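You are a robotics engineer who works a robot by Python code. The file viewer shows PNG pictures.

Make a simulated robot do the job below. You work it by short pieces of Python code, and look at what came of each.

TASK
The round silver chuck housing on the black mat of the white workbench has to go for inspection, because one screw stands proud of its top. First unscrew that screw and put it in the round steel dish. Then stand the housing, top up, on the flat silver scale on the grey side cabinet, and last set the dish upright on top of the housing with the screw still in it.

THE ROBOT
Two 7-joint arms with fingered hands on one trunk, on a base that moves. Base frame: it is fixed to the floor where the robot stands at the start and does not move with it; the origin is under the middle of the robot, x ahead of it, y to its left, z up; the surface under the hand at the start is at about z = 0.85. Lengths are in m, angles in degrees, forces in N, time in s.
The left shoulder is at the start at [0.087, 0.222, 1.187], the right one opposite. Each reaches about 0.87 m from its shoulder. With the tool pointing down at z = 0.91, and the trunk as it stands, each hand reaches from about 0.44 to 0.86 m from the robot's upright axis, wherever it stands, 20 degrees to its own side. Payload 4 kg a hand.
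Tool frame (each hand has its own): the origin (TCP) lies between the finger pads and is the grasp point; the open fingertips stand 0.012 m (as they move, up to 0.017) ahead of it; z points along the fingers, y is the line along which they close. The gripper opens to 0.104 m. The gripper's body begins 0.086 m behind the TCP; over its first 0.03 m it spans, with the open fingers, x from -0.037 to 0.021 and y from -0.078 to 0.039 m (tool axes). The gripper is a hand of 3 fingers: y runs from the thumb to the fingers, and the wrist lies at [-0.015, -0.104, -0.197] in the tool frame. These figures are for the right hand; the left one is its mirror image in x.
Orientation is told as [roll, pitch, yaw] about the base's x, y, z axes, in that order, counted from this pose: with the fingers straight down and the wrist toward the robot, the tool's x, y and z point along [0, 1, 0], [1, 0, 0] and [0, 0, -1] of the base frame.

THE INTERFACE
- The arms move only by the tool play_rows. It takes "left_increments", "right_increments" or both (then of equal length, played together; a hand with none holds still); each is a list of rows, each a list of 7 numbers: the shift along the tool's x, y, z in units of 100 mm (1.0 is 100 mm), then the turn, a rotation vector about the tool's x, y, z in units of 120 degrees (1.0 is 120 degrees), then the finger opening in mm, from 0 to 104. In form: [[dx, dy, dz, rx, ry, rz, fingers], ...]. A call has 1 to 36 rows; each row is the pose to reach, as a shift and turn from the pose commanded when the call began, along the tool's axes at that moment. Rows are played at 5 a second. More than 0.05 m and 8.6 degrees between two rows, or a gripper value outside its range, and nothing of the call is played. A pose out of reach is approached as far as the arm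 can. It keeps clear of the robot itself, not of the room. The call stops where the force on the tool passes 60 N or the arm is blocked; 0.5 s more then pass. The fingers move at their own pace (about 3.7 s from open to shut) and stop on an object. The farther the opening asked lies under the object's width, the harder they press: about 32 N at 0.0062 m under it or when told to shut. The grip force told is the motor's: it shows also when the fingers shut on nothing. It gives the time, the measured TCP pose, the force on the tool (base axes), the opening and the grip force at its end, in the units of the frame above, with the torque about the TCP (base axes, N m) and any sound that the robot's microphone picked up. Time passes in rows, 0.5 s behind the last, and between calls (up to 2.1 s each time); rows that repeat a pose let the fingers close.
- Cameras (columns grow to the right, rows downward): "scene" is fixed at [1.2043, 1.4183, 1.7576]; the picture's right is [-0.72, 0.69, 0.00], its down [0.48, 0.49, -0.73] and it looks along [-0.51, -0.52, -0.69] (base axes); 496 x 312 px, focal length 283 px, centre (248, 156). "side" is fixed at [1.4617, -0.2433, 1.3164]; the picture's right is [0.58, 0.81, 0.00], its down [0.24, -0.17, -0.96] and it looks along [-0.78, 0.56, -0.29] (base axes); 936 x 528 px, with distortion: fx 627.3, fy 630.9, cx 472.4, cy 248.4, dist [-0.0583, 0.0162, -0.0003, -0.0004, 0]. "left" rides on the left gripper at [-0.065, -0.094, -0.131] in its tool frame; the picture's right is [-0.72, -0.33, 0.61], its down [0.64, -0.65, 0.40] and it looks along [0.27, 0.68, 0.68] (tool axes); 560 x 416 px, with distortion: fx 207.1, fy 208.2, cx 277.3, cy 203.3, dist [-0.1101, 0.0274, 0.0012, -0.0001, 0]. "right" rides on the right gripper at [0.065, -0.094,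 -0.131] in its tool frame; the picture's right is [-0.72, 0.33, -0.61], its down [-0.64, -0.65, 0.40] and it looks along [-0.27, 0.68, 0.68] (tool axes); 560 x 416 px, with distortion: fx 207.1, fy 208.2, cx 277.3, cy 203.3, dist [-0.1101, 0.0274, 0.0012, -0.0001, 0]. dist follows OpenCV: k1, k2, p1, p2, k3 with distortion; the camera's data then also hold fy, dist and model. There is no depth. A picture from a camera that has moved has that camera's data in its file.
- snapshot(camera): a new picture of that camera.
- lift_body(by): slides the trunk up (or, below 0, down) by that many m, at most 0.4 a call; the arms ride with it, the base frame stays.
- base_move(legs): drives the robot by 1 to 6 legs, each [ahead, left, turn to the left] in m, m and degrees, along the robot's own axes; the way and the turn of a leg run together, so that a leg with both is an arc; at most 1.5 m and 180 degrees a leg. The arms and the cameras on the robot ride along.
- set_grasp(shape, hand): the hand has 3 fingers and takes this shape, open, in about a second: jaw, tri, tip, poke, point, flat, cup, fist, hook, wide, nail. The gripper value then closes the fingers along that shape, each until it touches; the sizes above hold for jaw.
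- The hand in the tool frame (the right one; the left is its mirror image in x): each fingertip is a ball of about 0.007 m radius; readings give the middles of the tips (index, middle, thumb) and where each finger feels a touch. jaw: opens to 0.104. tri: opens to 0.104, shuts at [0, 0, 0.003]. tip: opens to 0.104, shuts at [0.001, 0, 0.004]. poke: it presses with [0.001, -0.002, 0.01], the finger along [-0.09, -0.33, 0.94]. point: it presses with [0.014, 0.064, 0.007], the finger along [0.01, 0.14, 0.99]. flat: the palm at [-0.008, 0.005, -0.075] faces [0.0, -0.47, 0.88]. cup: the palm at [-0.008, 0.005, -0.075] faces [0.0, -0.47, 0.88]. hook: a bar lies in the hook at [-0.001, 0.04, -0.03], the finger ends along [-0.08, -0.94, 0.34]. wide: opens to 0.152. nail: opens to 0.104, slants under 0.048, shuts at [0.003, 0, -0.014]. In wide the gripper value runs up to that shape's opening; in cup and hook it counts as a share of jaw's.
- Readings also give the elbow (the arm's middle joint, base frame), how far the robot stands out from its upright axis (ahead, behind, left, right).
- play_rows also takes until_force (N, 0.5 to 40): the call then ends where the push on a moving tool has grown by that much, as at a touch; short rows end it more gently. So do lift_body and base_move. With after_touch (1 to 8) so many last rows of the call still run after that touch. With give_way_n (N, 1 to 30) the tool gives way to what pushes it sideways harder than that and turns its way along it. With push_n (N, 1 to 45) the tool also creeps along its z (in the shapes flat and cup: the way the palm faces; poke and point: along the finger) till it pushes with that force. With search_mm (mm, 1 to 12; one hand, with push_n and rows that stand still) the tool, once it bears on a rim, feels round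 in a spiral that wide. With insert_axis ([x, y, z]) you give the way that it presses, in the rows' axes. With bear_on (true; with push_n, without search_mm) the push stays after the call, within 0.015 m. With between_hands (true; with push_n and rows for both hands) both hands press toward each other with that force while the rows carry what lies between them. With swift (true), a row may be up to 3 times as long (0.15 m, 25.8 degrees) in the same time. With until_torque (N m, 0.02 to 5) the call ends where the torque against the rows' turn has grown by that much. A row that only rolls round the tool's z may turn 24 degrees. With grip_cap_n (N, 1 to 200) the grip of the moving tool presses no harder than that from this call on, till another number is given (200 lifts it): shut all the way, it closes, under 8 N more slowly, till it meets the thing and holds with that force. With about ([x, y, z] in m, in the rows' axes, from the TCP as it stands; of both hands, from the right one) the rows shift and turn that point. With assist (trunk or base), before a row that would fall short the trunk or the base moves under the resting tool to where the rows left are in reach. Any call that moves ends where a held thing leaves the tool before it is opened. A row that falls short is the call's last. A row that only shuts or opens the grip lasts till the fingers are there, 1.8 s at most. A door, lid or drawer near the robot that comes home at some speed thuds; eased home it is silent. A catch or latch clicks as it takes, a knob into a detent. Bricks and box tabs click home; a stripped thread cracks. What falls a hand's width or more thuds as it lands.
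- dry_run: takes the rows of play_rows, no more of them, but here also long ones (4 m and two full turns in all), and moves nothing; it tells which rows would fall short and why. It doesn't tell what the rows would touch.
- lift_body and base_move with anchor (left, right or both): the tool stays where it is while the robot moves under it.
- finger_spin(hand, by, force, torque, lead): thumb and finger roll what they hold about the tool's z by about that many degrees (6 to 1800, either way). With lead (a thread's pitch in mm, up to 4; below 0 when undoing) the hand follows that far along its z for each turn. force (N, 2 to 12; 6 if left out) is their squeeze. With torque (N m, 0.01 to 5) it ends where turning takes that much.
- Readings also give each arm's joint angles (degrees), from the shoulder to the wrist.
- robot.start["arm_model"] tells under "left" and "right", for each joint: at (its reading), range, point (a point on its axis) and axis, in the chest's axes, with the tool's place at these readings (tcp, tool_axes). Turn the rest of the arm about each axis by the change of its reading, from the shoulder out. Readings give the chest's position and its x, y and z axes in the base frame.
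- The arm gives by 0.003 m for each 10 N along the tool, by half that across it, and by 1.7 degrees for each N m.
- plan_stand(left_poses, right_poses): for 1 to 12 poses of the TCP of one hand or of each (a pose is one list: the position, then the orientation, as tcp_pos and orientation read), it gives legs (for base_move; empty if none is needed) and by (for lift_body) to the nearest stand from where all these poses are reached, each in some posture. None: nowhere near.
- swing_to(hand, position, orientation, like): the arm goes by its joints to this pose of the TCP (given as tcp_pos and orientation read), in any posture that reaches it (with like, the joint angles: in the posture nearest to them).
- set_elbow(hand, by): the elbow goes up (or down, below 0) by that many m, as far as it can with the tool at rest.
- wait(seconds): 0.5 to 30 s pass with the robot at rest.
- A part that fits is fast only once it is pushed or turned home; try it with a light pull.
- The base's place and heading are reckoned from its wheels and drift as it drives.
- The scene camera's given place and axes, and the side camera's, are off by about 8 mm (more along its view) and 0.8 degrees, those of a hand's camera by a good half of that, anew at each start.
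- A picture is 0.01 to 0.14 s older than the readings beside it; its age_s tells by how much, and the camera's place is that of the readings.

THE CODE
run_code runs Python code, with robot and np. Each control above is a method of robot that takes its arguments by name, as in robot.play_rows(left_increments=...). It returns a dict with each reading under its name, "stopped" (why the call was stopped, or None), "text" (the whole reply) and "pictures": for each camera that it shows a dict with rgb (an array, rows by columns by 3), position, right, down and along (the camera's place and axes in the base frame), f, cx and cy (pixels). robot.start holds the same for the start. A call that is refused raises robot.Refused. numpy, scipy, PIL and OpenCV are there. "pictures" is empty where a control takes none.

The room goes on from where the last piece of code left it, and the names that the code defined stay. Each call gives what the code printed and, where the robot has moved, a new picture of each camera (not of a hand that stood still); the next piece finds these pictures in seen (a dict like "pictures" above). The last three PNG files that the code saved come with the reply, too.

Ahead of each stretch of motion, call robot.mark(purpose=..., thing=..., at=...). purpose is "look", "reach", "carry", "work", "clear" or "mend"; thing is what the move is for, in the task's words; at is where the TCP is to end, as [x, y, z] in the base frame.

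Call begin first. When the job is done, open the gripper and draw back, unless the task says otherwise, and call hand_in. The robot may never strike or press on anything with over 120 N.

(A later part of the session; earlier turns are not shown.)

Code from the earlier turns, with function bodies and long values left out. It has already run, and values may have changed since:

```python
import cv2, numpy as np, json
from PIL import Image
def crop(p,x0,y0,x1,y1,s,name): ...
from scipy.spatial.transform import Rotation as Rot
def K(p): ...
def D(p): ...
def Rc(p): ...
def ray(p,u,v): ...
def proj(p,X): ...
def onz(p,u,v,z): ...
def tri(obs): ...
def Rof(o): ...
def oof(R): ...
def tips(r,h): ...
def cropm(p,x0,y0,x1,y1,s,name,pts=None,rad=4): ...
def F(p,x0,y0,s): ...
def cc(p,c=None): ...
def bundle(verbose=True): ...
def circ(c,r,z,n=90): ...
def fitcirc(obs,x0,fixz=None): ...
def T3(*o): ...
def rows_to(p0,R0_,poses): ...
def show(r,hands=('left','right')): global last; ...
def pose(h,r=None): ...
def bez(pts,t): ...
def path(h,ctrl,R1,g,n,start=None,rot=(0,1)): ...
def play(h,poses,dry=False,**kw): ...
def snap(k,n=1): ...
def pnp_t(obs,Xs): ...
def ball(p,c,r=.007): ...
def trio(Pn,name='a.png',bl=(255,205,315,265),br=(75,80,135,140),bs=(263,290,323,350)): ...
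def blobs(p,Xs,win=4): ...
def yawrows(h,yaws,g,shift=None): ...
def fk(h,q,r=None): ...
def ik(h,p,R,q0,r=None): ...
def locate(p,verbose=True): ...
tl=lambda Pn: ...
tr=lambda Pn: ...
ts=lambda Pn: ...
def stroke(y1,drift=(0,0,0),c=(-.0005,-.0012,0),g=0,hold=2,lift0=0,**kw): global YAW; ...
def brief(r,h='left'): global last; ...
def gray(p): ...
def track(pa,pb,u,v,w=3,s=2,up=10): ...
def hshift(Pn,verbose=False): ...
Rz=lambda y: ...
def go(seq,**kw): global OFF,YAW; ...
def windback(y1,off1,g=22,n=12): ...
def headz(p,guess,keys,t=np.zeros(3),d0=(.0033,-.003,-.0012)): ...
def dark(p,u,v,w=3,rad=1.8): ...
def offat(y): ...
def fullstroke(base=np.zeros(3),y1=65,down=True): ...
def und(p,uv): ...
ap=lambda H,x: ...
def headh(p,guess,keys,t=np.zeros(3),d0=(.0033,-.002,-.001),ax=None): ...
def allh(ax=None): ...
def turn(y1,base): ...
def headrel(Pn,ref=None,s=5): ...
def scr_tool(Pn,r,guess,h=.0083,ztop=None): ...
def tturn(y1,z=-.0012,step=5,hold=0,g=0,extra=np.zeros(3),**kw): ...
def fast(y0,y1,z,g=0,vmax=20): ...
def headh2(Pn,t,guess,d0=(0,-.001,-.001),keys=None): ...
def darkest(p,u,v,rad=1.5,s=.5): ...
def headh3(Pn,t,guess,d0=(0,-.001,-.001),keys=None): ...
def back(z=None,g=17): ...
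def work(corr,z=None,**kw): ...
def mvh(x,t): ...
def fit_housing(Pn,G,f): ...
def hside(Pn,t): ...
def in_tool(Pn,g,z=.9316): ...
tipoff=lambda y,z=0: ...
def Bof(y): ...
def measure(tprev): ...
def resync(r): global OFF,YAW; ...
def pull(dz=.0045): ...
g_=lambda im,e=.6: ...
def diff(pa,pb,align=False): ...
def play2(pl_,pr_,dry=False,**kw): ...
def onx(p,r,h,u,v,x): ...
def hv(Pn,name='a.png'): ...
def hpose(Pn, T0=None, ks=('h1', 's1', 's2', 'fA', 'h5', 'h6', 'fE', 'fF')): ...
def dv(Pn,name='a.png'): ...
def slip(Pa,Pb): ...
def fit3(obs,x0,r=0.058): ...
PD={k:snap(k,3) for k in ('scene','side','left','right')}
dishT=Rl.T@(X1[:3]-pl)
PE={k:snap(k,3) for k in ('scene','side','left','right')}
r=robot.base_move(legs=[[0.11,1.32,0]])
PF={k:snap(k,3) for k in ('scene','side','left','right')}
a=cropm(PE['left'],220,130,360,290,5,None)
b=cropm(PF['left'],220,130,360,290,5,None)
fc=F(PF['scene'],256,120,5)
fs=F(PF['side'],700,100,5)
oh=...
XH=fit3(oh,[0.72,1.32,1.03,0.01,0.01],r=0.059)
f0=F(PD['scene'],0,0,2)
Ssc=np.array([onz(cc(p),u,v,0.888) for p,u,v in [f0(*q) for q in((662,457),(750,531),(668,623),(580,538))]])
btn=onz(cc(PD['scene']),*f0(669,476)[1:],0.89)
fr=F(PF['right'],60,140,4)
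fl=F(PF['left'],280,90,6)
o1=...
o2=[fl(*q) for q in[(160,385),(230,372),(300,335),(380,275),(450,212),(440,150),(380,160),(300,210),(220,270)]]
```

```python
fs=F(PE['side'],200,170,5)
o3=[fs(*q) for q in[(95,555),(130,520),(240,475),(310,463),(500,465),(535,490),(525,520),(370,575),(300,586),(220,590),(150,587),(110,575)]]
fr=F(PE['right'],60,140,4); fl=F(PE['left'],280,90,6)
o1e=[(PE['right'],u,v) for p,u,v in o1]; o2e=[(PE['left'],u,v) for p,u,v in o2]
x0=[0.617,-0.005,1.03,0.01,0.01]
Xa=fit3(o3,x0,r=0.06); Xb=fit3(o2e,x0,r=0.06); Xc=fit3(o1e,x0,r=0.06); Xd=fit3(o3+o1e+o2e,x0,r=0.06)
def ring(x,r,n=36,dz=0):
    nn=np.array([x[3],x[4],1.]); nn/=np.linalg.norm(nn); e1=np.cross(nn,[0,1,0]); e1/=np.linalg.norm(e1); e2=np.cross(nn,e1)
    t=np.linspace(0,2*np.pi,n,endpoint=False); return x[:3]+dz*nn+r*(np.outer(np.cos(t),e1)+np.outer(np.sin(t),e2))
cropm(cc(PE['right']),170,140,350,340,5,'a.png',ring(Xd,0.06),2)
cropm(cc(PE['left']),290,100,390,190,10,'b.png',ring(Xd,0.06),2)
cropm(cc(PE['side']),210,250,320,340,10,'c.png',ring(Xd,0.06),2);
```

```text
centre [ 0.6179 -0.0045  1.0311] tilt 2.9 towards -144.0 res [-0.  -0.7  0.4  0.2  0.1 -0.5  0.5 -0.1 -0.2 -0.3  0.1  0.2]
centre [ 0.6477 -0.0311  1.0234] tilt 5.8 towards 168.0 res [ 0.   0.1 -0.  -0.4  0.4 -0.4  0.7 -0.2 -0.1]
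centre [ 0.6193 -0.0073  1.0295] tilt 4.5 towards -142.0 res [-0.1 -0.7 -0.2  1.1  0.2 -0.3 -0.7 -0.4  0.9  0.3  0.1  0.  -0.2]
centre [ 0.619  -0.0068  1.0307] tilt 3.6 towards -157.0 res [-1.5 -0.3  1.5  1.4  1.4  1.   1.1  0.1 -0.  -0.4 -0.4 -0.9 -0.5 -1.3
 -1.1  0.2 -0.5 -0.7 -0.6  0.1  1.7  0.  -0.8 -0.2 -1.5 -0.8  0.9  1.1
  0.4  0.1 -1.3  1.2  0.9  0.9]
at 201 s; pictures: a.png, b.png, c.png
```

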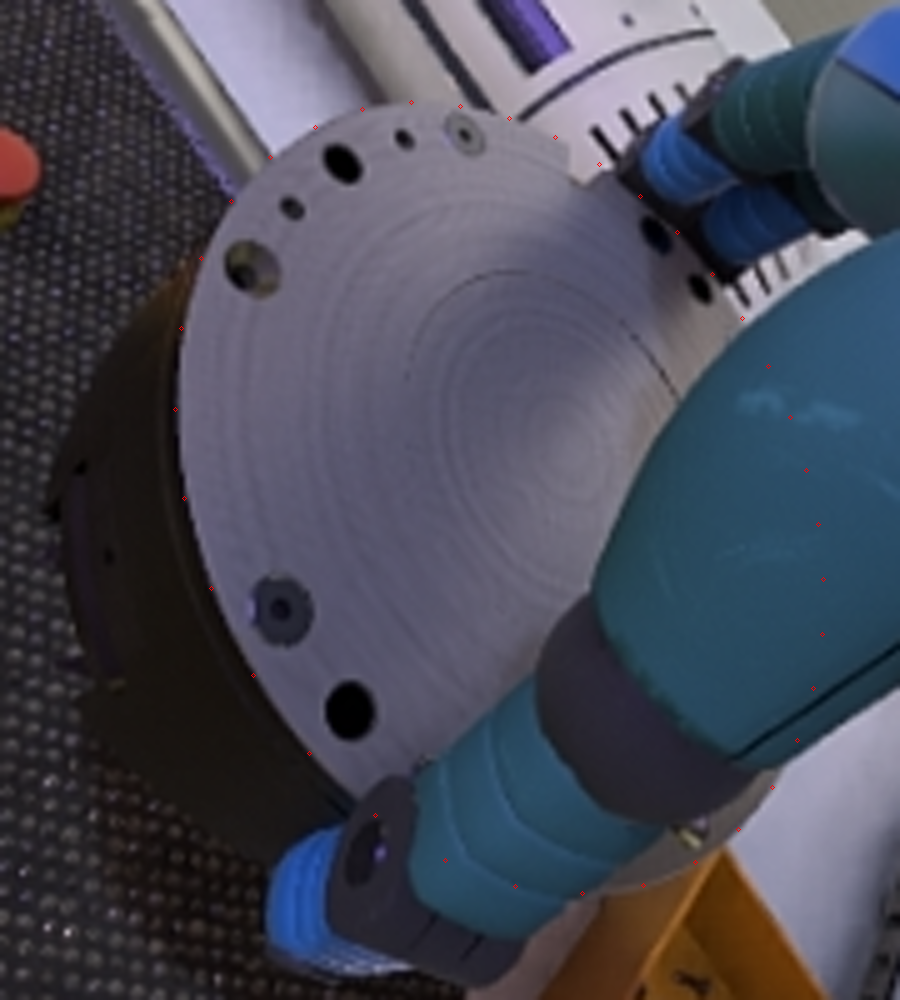

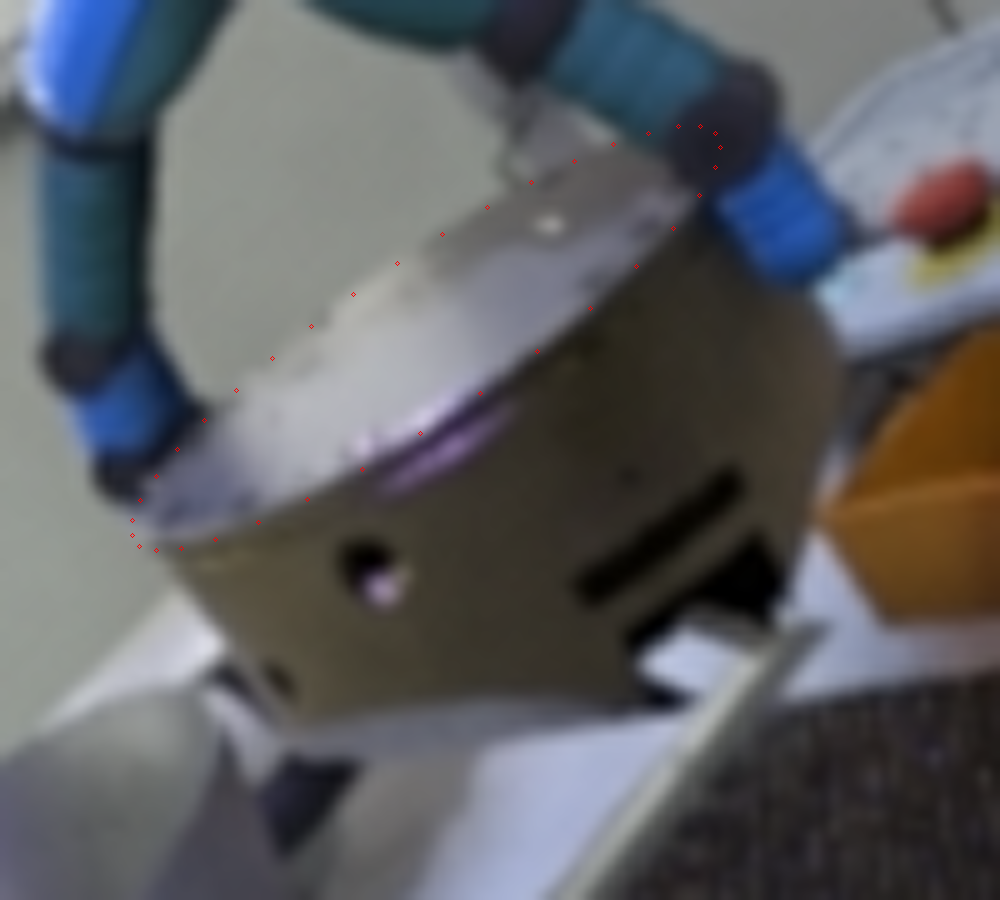

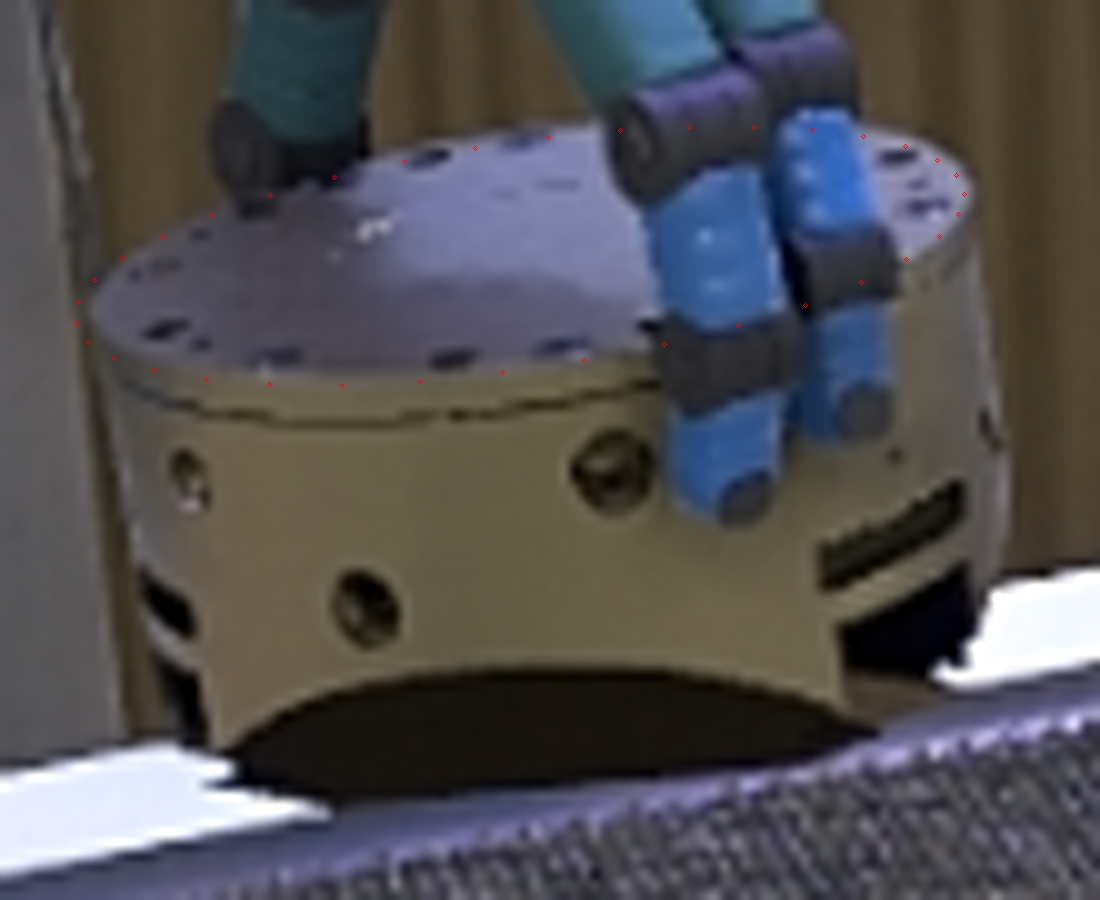

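```python
def lev(tilt,toward):
    a=np.radians(toward); n=np.array([np.cos(a),np.sin(a),0]); ax=np.cross(n,[0,0,1]); return Rot.from_rotvec(ax*np.radians(tilt)).as_matrix()
pr,Rr=pose('right'); RR2=lev(3.4,-148)@Rr; print(oof(RR2))
tx,ty=0.740,1.3085
B=path('right',[[tx,ty,1.005],[tx,ty,0.985],[tx,ty,0.952]],RR2,100,14,rot=(0,0.7))
B+=[(np.array([tx,ty,z]),RR2,100) for z in np.arange(0.950,0.929,-0.002)]
robot.mark(purpose='carry',thing='chuck housing',at=[tx,ty,0.941])
r=play('right',B,until_force=7)
PG={k:snap(k,3) for k in ('scene','side','left','right')}
slip(PF,PG)
cropm(PG['right'],60,140,340,416,4,'a.png')
cropm(PG['left'],270,90,460,240,6,'b.png')
cropm(PG['side'],740,150,900,280,7,'c.png');
```

```text
[-1.1163 -0.9551 14.6457]
stopped: stopped in row 23 (right hand): the force on the tool changed by as much as was asked; the commanded pose now lies on the row's line, as far along as the tool got t 206.1
right_tcp_pos: [0.7391, 1.3088, 0.9414]
right_orientation: [-1.3, -0.8, 14.8]
right_wrist_force: [-0.1, 0.7, -9.4]
right_moment: [-0.03, 0.11, 0.01]
right_opening: 0.1186
right_gripper_force: 32.0
right_shape: wide
right_fingertips: [[0.0057, 0.0669, -0.0047], [-0.0119, 0.0648, 0.0027], [-0.0001, -0.0619, -0.0003]]
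right_touch: [[0.0065, 0.0624, -0.0139], [-0.0104, 0.061, 0.0017], [0.0007, -0.0562, -0.0117]]
right_joint angles: [57.0, 31.5, -46.7, 95.7, 36.8, -80.9, 45.1]
right_elbow: [0.4646, 1.0053, 1.0603]
right joints allow a turn about the tool's z of: [120.0, -120.0]
trunk travel left (down, up): [-0.598, 0.342]
robot x, y, heading: [0.1032, 1.3367, -0.5]
stands out: [0.716, 0.317, 0.607, 0.397]
chest position: [0.1079, 1.3346, 1.1827]
stopped in row 23 (right hand): the force on the tool changed by as much as was asked; the commanded pose now lies on the row's line, as far along as the tool got
housing in hand, px [[0.7999999999999998, -0.7999999999999998], [0.7999999999999998, -0.6000000000000001], [0.40000000000000036, -0.20000000000000018], [0.5999999999999996, -0.2999999999999998]]
at 206 s; pictures: scene, right, side, a.png, b.png, c.png
```

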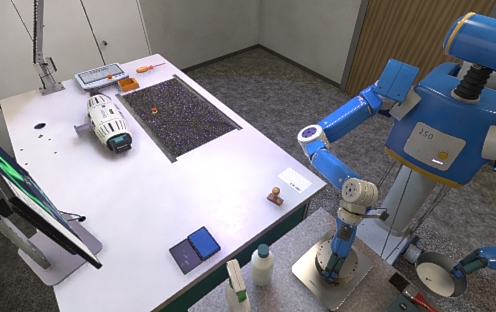

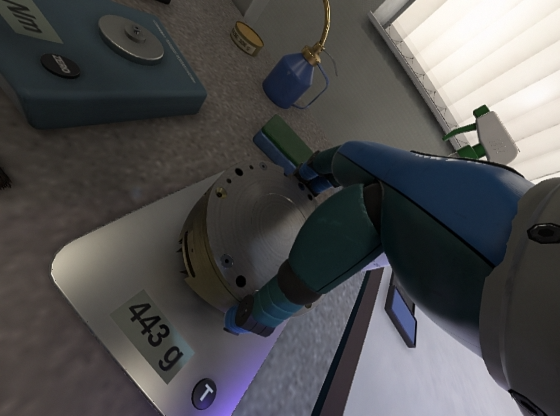

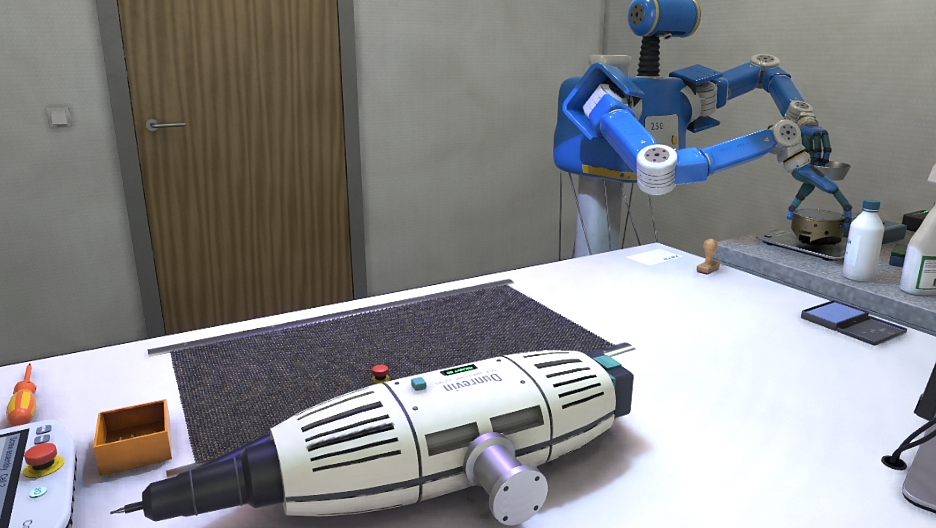

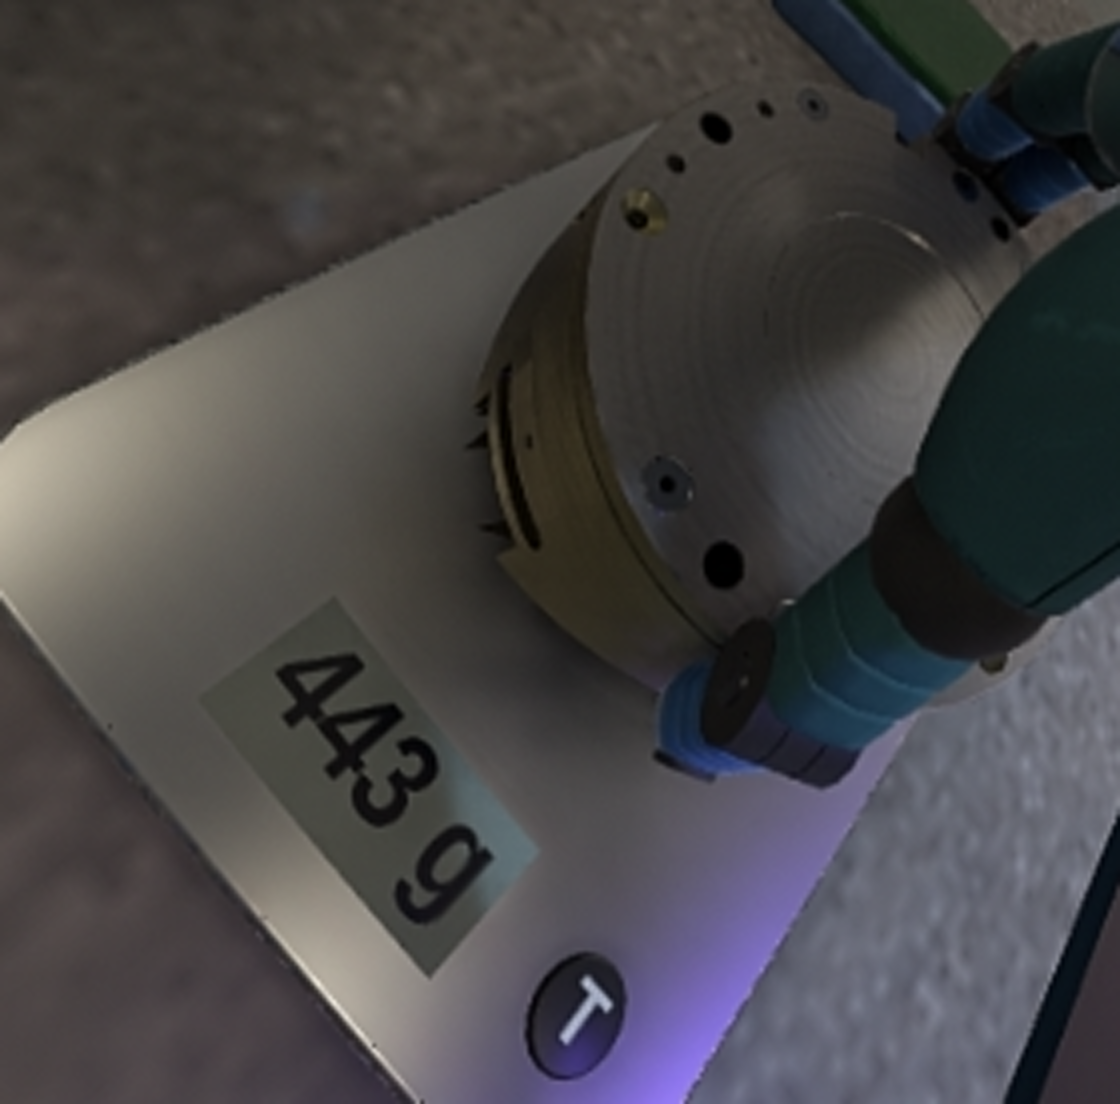

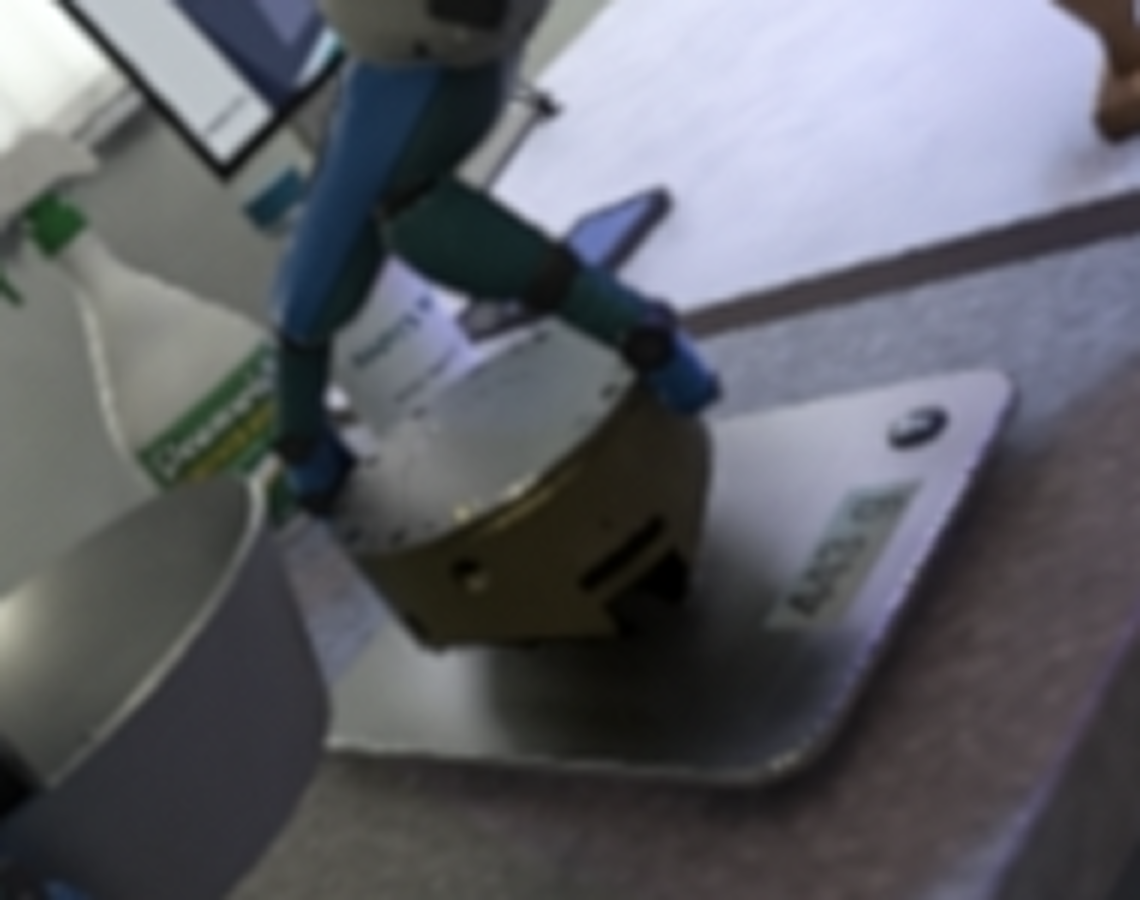

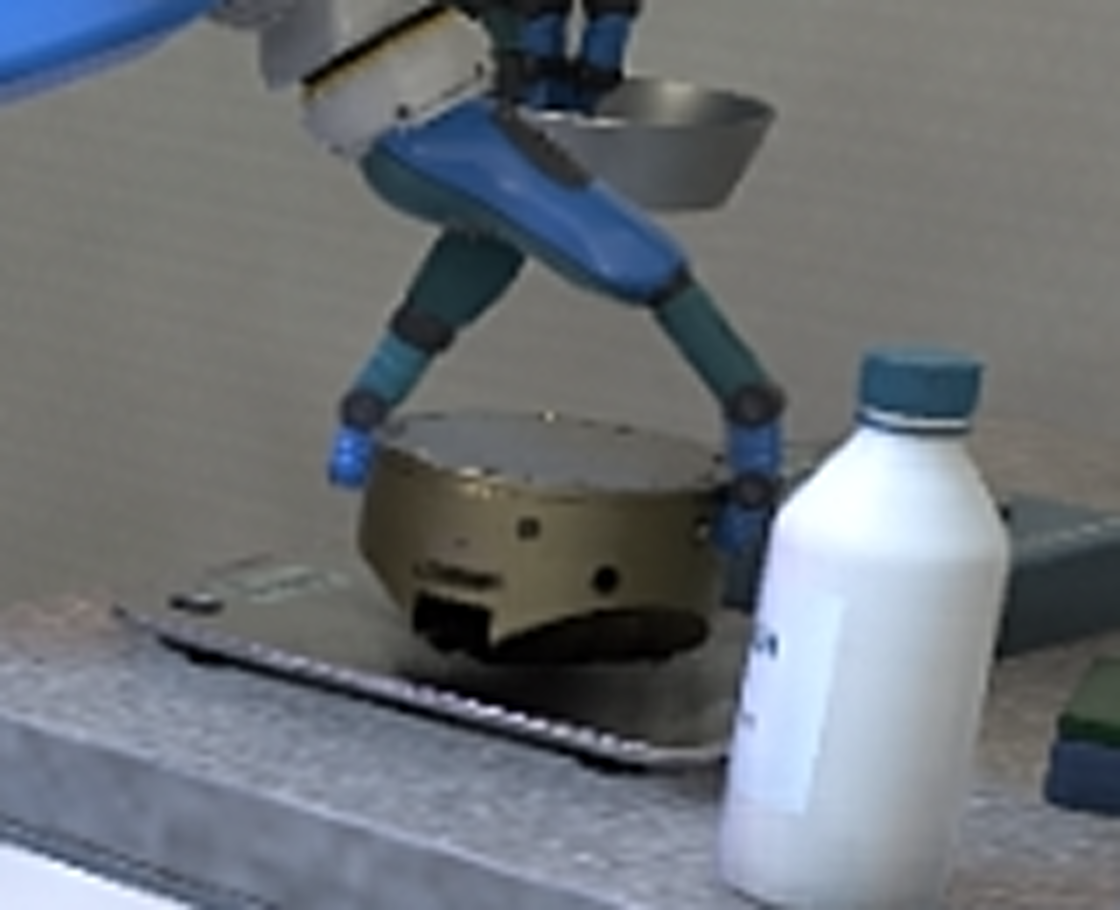

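```python
pr,Rr=pose('right')
robot.mark(purpose='carry',thing='chuck housing',at=(pr-[0,0,0.002]).tolist())
r=robot.play_rows(right_increments=[[0,0,0.013,0,0,0,100],[0,0,0.025,0,0,0,100],[0,0,0.025,0,0,0,142]]); brief(r,'right')
PH={k:snap(k,3) for k in ('scene','side','left','right')}
cropm(PH['right'],60,120,360,416,4,'a.png')
cropm(PH['left'],220,90,460,280,5,'b.png')
cropm(PH['scene'],286,200,496,312,6,'c.png');
```

```text
t 208.3 stopped None 
  tcp_pos: [0.7376, 1.3079, 0.9399] 
  orientation: [-1.3, -1.1, 14.7] 
  wrist_force: [0.1, 0.1, 1.0] 
  mean force: None 
  moment: [-0.03, 0.01, 0.01] 
  opening: 0.1427 
  gripper_force: 0.1 
  fingertips: [[0.0055, 0.078, -0.0107], [-0.0115, 0.0782, -0.0083], [-0.0004, -0.079, -0.0104]] 
  touch: None
at 208 s; pictures: scene, right, side, a.png, b.png, c.png
```

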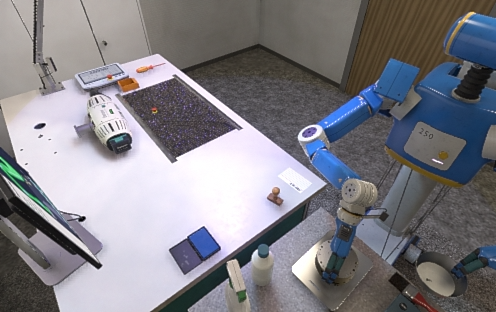

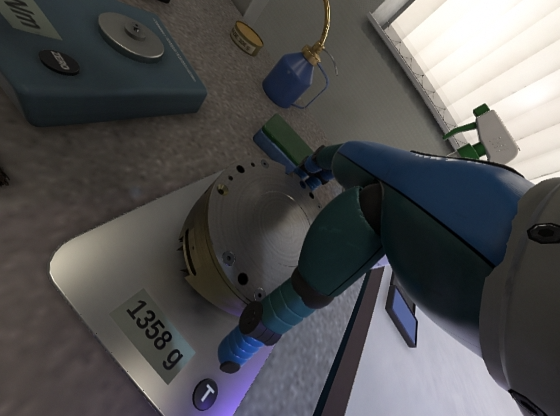

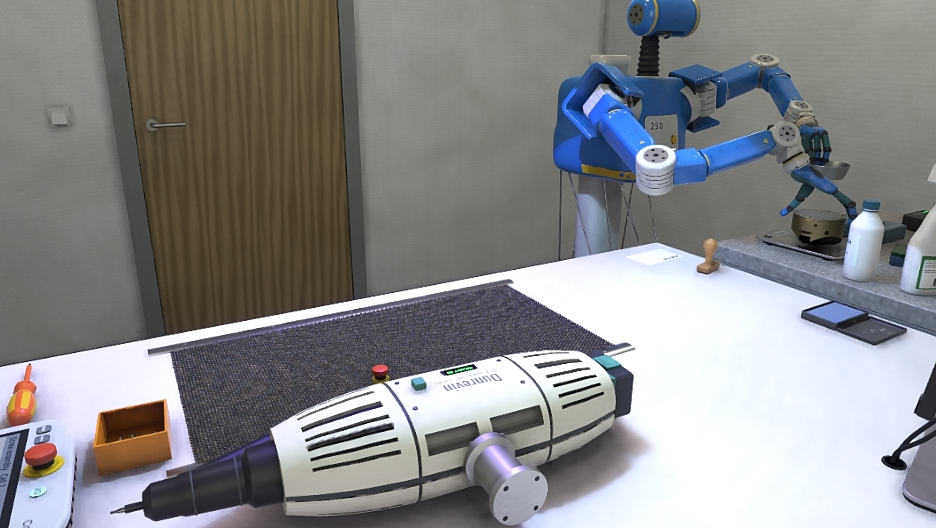

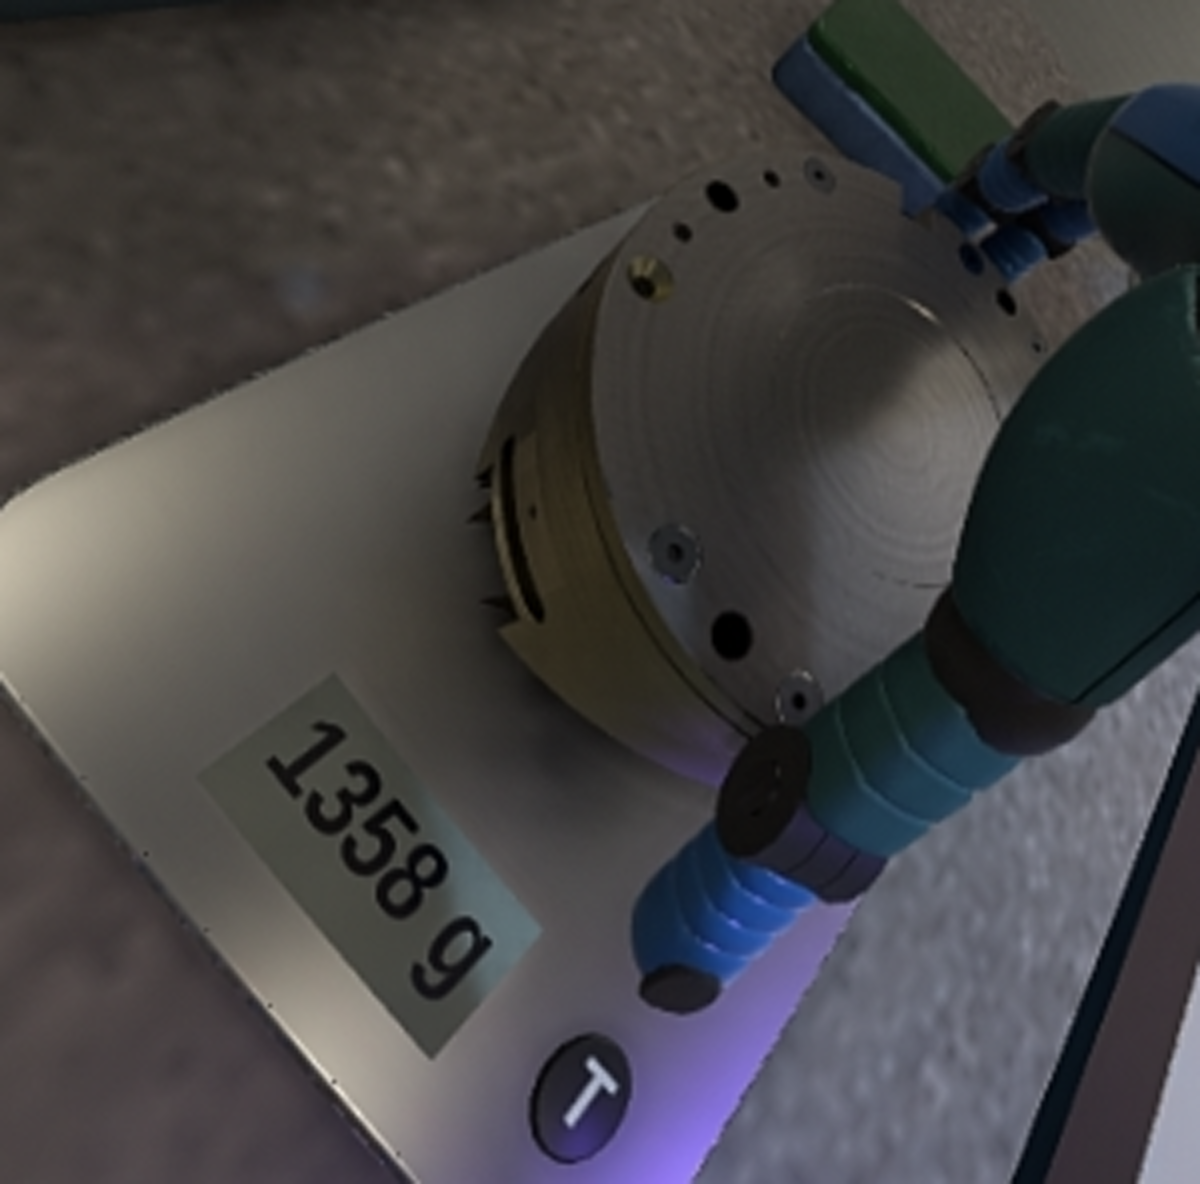

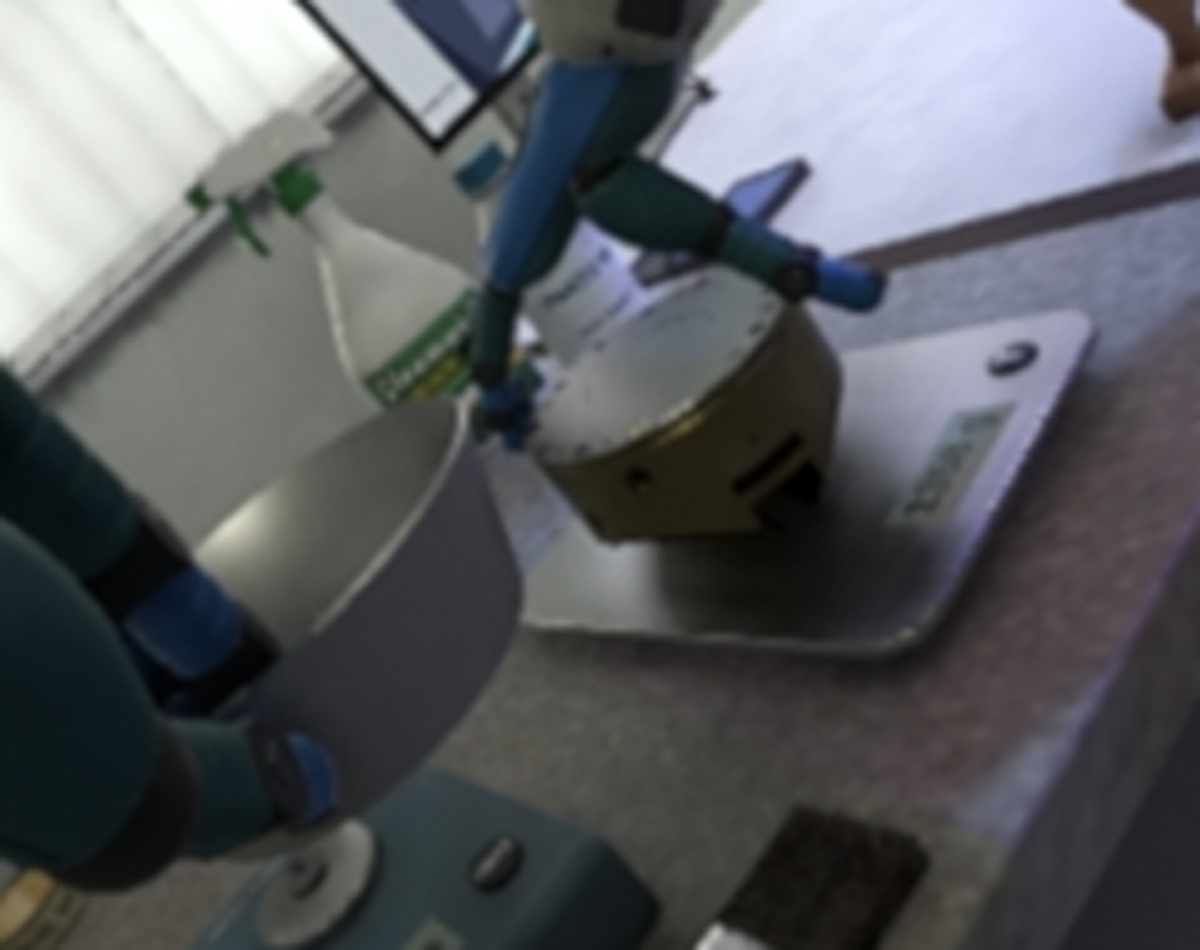

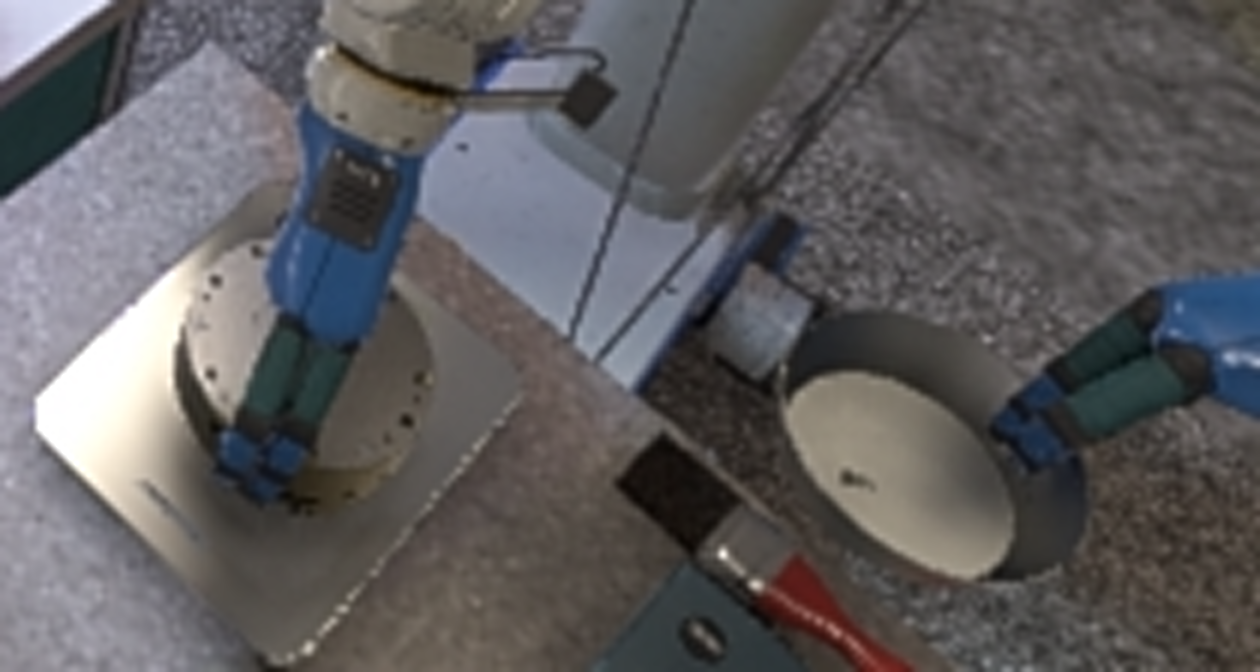

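```python
fr=F(PH['right'],60,120,4); fl=F(PH['left'],220,90,5); fc=F(PH['scene'],286,200,6)
o1=[fr(*q) for q in[(770,151),(700,174),(645,218),(607,275),(591,360),(597,455),(622,545),(675,645),(760,735),(860,165),(1040,325)]]
o2=[fl(*q) for q in[(550,462),(610,455),(670,425),(725,375),(770,325),(720,268),(660,295),(600,340),(550,400)]]
o3=[fc(*q) for q in[(250,237),(205,265),(186,320),(200,385),(330,470),(385,462),(422,425),(434,370),(418,315)]]
x0=[0.742,1.308,0.955,0.01,0.01]
print('housing'); H1=fit3(o1+o2,x0,r=0.06); H2=fit3(o3,x0,r=0.06)
print('right',fitcirc(o1,[.742,1.308,.06,.955],H1[2])); print('left',fitcirc(o2,[.742,1.308,.06,.955],H1[2])); print('scene',fitcirc(o3,[.742,1.308,.06,.955],H1[2]))
print('dish')
d1=[fl(*q) for q in[(200,548),(270,490),(350,432),(420,403),(460,412),(450,465),(410,530),(360,585),(310,635)]]
d2=[fc(*q) for q in[(780,385),(795,340),(850,309),(930,320),(1000,365),(1083,475),(1085,530),(1050,570),(990,583),(900,562),(830,510),(790,450)]]
pl,Rl=pose('left'); x0=list(pl+Rl@dishT)+[0.01,0.01]; print(np.round(x0,4))
D1=fit3(d1,x0); D2=fit3(d2,x0)
fs=F(PE['side'],200,170,5)
d3=[fs(*q) for q in[(665,303),(690,272),(750,252),(815,244),(930,250),(990,266),(1017,293),(990,320),(930,341),(850,351),(770,348),(700,332)]]
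d1e=[(PE['left'],u,v) for p,u,v in d1]
D3=fit3(d3,[.543,.194,1.05,.01,.01]); D3=fit3(d3+d1e,[.543,.194,1.05,.01,.01])
```

```text
housing
centre [0.7409 1.3065 0.9581] tilt 1.3 towards 60.0 res [ 0.4 -0.7 -0.5  0.7  0.1 -0.1 -0.   0.2 -0.   0.7 -0.4 -0.4  0.5  0.7
 -0.5 -0.7 -0.3  0.3  0.3 -0.4]
centre [0.7451 1.3191 0.9643] tilt 3.1 towards 66.0 res [-0.1  0.1 -0.1  0.1 -0.2  0.2 -0.1 -0.1  0.1]
right (array([0.7403, 1.3071, 0.0592, 0.955 ]), array([ 0. , -0.6, -0.2,  0.5,  0.2, -0.1, -0.1, -0. , -0. ,  0.3, -0.1]))
left (array([0.7414, 1.3063, 0.0607, 0.955 ]), array([-0.5,  3.3,  4. , -2.8, -3.6,  0.2,  3.3,  0.9, -4.8]))
scene (array([0.7416, 1.3182, 0.0608, 0.955 ]), array([ 0.8,  0.4, -1.1, -0.2,  0.4,  1. , -0.5, -0.8,  0. ]))
dish
[0.6474 1.525  1.0535 0.01   0.01  ]
centre [0.657  1.5178 1.048 ] tilt 1.5 towards -90.0 res [ 0.1 -0.3  0.2 -0.   0.  -0.1  0.2 -0.1  0. ]
centre [0.638  1.5348 1.0428] tilt 3.5 towards -18.0 res [-0.5 -0.   0.4  0.2 -0.7  0.1  0.4 -0.2 -0.4  0.3  0.4  0.1]
centre [0.5345 0.1986 1.0466] tilt 3.4 towards -5.0 res [-0.   0.   0.1  0.  -0.2 -0.1  0.2 -0.3 -0.   0.1  0.1 -0. ]
centre [0.5427 0.1942 1.049 ] tilt 2.0 towards -17.0 res [-0.7  0.5  0.8  0.7  0.  -0.2  0.2  0.4  0.8  0.8  0.4 -0.3  1.2  0.5
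  0.5 -0.4  0.2  0.6  0.8 -0.  -0.4]
at 208 s; pictures: none, as the robot has not moved
```

```python
pl,Rl=pose('left'); pr,Rr=pose('right')
RL3=lev(2.7,-20)@Rl; print(oof(RL3))
TL=np.array([0.6978,1.3382,0.996])
B=path('right',[pr+[0,0,0.09],[0.70,1.26,1.05],[0.61,1.09,1.06]],Rof([0,-5,12]),142,14); B+=[B[-1]]*5
A=[(pl,Rl,0)]*4+path('left',[[0.67,1.40,1.045],[TL[0],TL[1],1.04],TL],RL3,0,15)
play2(A,B,dry=True)
hr=np.array([[0,.08,-.01],[0,-.08,-.01],[0,0,-.09],[.065,-.094,-.131],[-.015,-.104,-.197]]); hl=np.array([[0,0,0],[0,0,-.09],[-.065,-.094,-.131],[.015,-.104,-.197],dishT])
print([round(float(np.linalg.norm((a[0]+hl@a[1].T)[:,None]-(b[0]+hr@b[1].T)[None],axis=2).min()),3) for a,b in zip(A,B)])
print(np.array([b[0] for b in B[:6]]).round(3)); print(np.array([a[0] for a in A[-9:]]).round(3))
```

```text
[ -2.6423 -31.8199 -34.1848]
every row is in reach
left fingertips at the last pose, as now bent (base frame): [[0.701, 1.332, 0.993], [0.711, 1.343, 0.995], [0.695, 1.341, 0.989]]
right fingertips at the last pose, as now bent (base frame): [[0.686, 1.112, 1.076], [0.69, 1.095, 1.074], [0.534, 1.074, 1.062]]
[0.179, 0.184, 0.194, 0.212, 0.23, 0.249, 0.267, 0.269, 0.27, 0.27, 0.269, 0.266, 0.261, 0.253, 0.237, 0.224, 0.217, 0.216, 0.217]
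[[0.737 1.308 0.951]
 [0.736 1.306 0.967]
 [0.733 1.301 0.987]
 [0.726 1.291 1.007]
 [0.714 1.273 1.024]
 [0.7   1.251 1.035]]
[[0.65  1.449 1.042]
 [0.659 1.428 1.041]
 [0.668 1.407 1.039]
 [0.676 1.387 1.036]
 [0.684 1.369 1.032]
 [0.691 1.354 1.025]
 [0.695 1.344 1.015]
 [0.697 1.339 1.004]
 [0.698 1.338 0.996]]
at 208 s; pictures: scene, side
```

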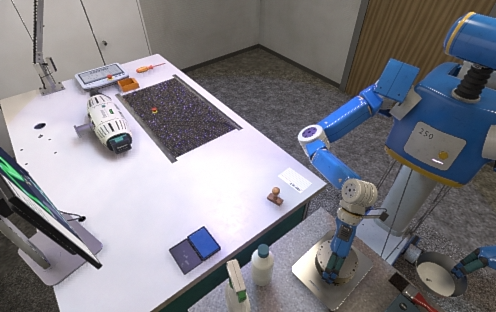

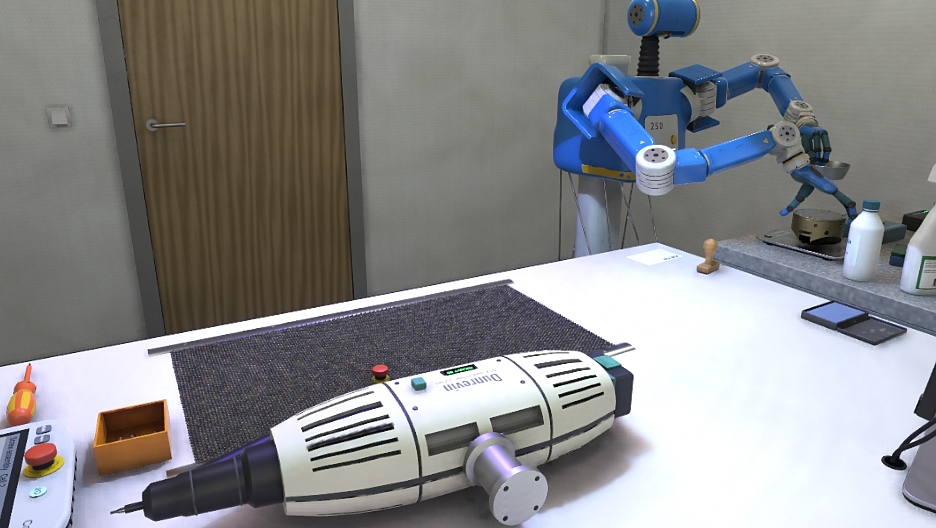

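```python
robot.mark(purpose='carry',thing='round steel dish',at=TL.tolist())
r=play2(A,B)
PI={k:snap(k,3) for k in ('scene','side','left','right')}
cropm(PI['side'],740,140,900,270,7,'a.png')
cropm(PI['left'],220,130,420,310,5,'b.png')
cropm(PI['scene'],286,200,426,312,8,'c.png');
```

```text
stopped: None t 213.1
left_tcp_pos: [0.6971, 1.3373, 0.9948]
left_orientation: [-2.3, -31.6, -34.5]
left_wrist_force: [-0.9, -0.1, -0.3]
left_moment: [0.06, 0.04, 0.04]
left_opening: 0.0
left_gripper_force: 16.3
left_shape: wide
left_fingertips: [[-0.0015, 0.0036, 0.0046], [0.0125, 0.0063, 0.0035], [0.0015, -0.0072, 0.0018]]
left_touch: [[-0.0004, 0.0007, 0.003], [0.0121, 0.0022, 0.0016], [0.0016, -0.0015, 0.0034]]
left_joint angles: [80.6, 59.9, -90.7, 119.0, 4.2, -36.9, 96.8]
left_elbow: [0.4465, 1.7528, 1.2168]
right_tcp_pos: [0.6109, 1.0903, 1.0584]
right_orientation: [0.0, -4.7, 12.1]
right_wrist_force: [-0.6, -0.4, -0.5]
right_moment: [-0.01, -0.01, -0.01]
right_opening: 0.1427
right_gripper_force: 0.1
right_shape: wide
right_fingertips: [[0.0055, 0.078, -0.0107], [-0.0115, 0.0782, -0.0083], [-0.0004, -0.079, -0.0104]]
right_joint angles: [31.4, 68.8, -10.5, 130.5, 62.5, -84.2, 39.7]
right_elbow: [0.3143, 0.8239, 1.1085]
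left joints allow a turn about the tool's z of: [320.0, -130.0]
right joints allow a turn about the tool's z of: [120.0, -210.0]
trunk travel left (down, up): [-0.598, 0.342]
robot x, y, heading: [0.1033, 1.3367, -0.5]
stands out: [0.63, 0.317, 0.492, 0.587]
chest position: [0.1066, 1.3315, 1.1836]
at 213 s; pictures: scene, right, left, side, a.png, b.png, c.png
```

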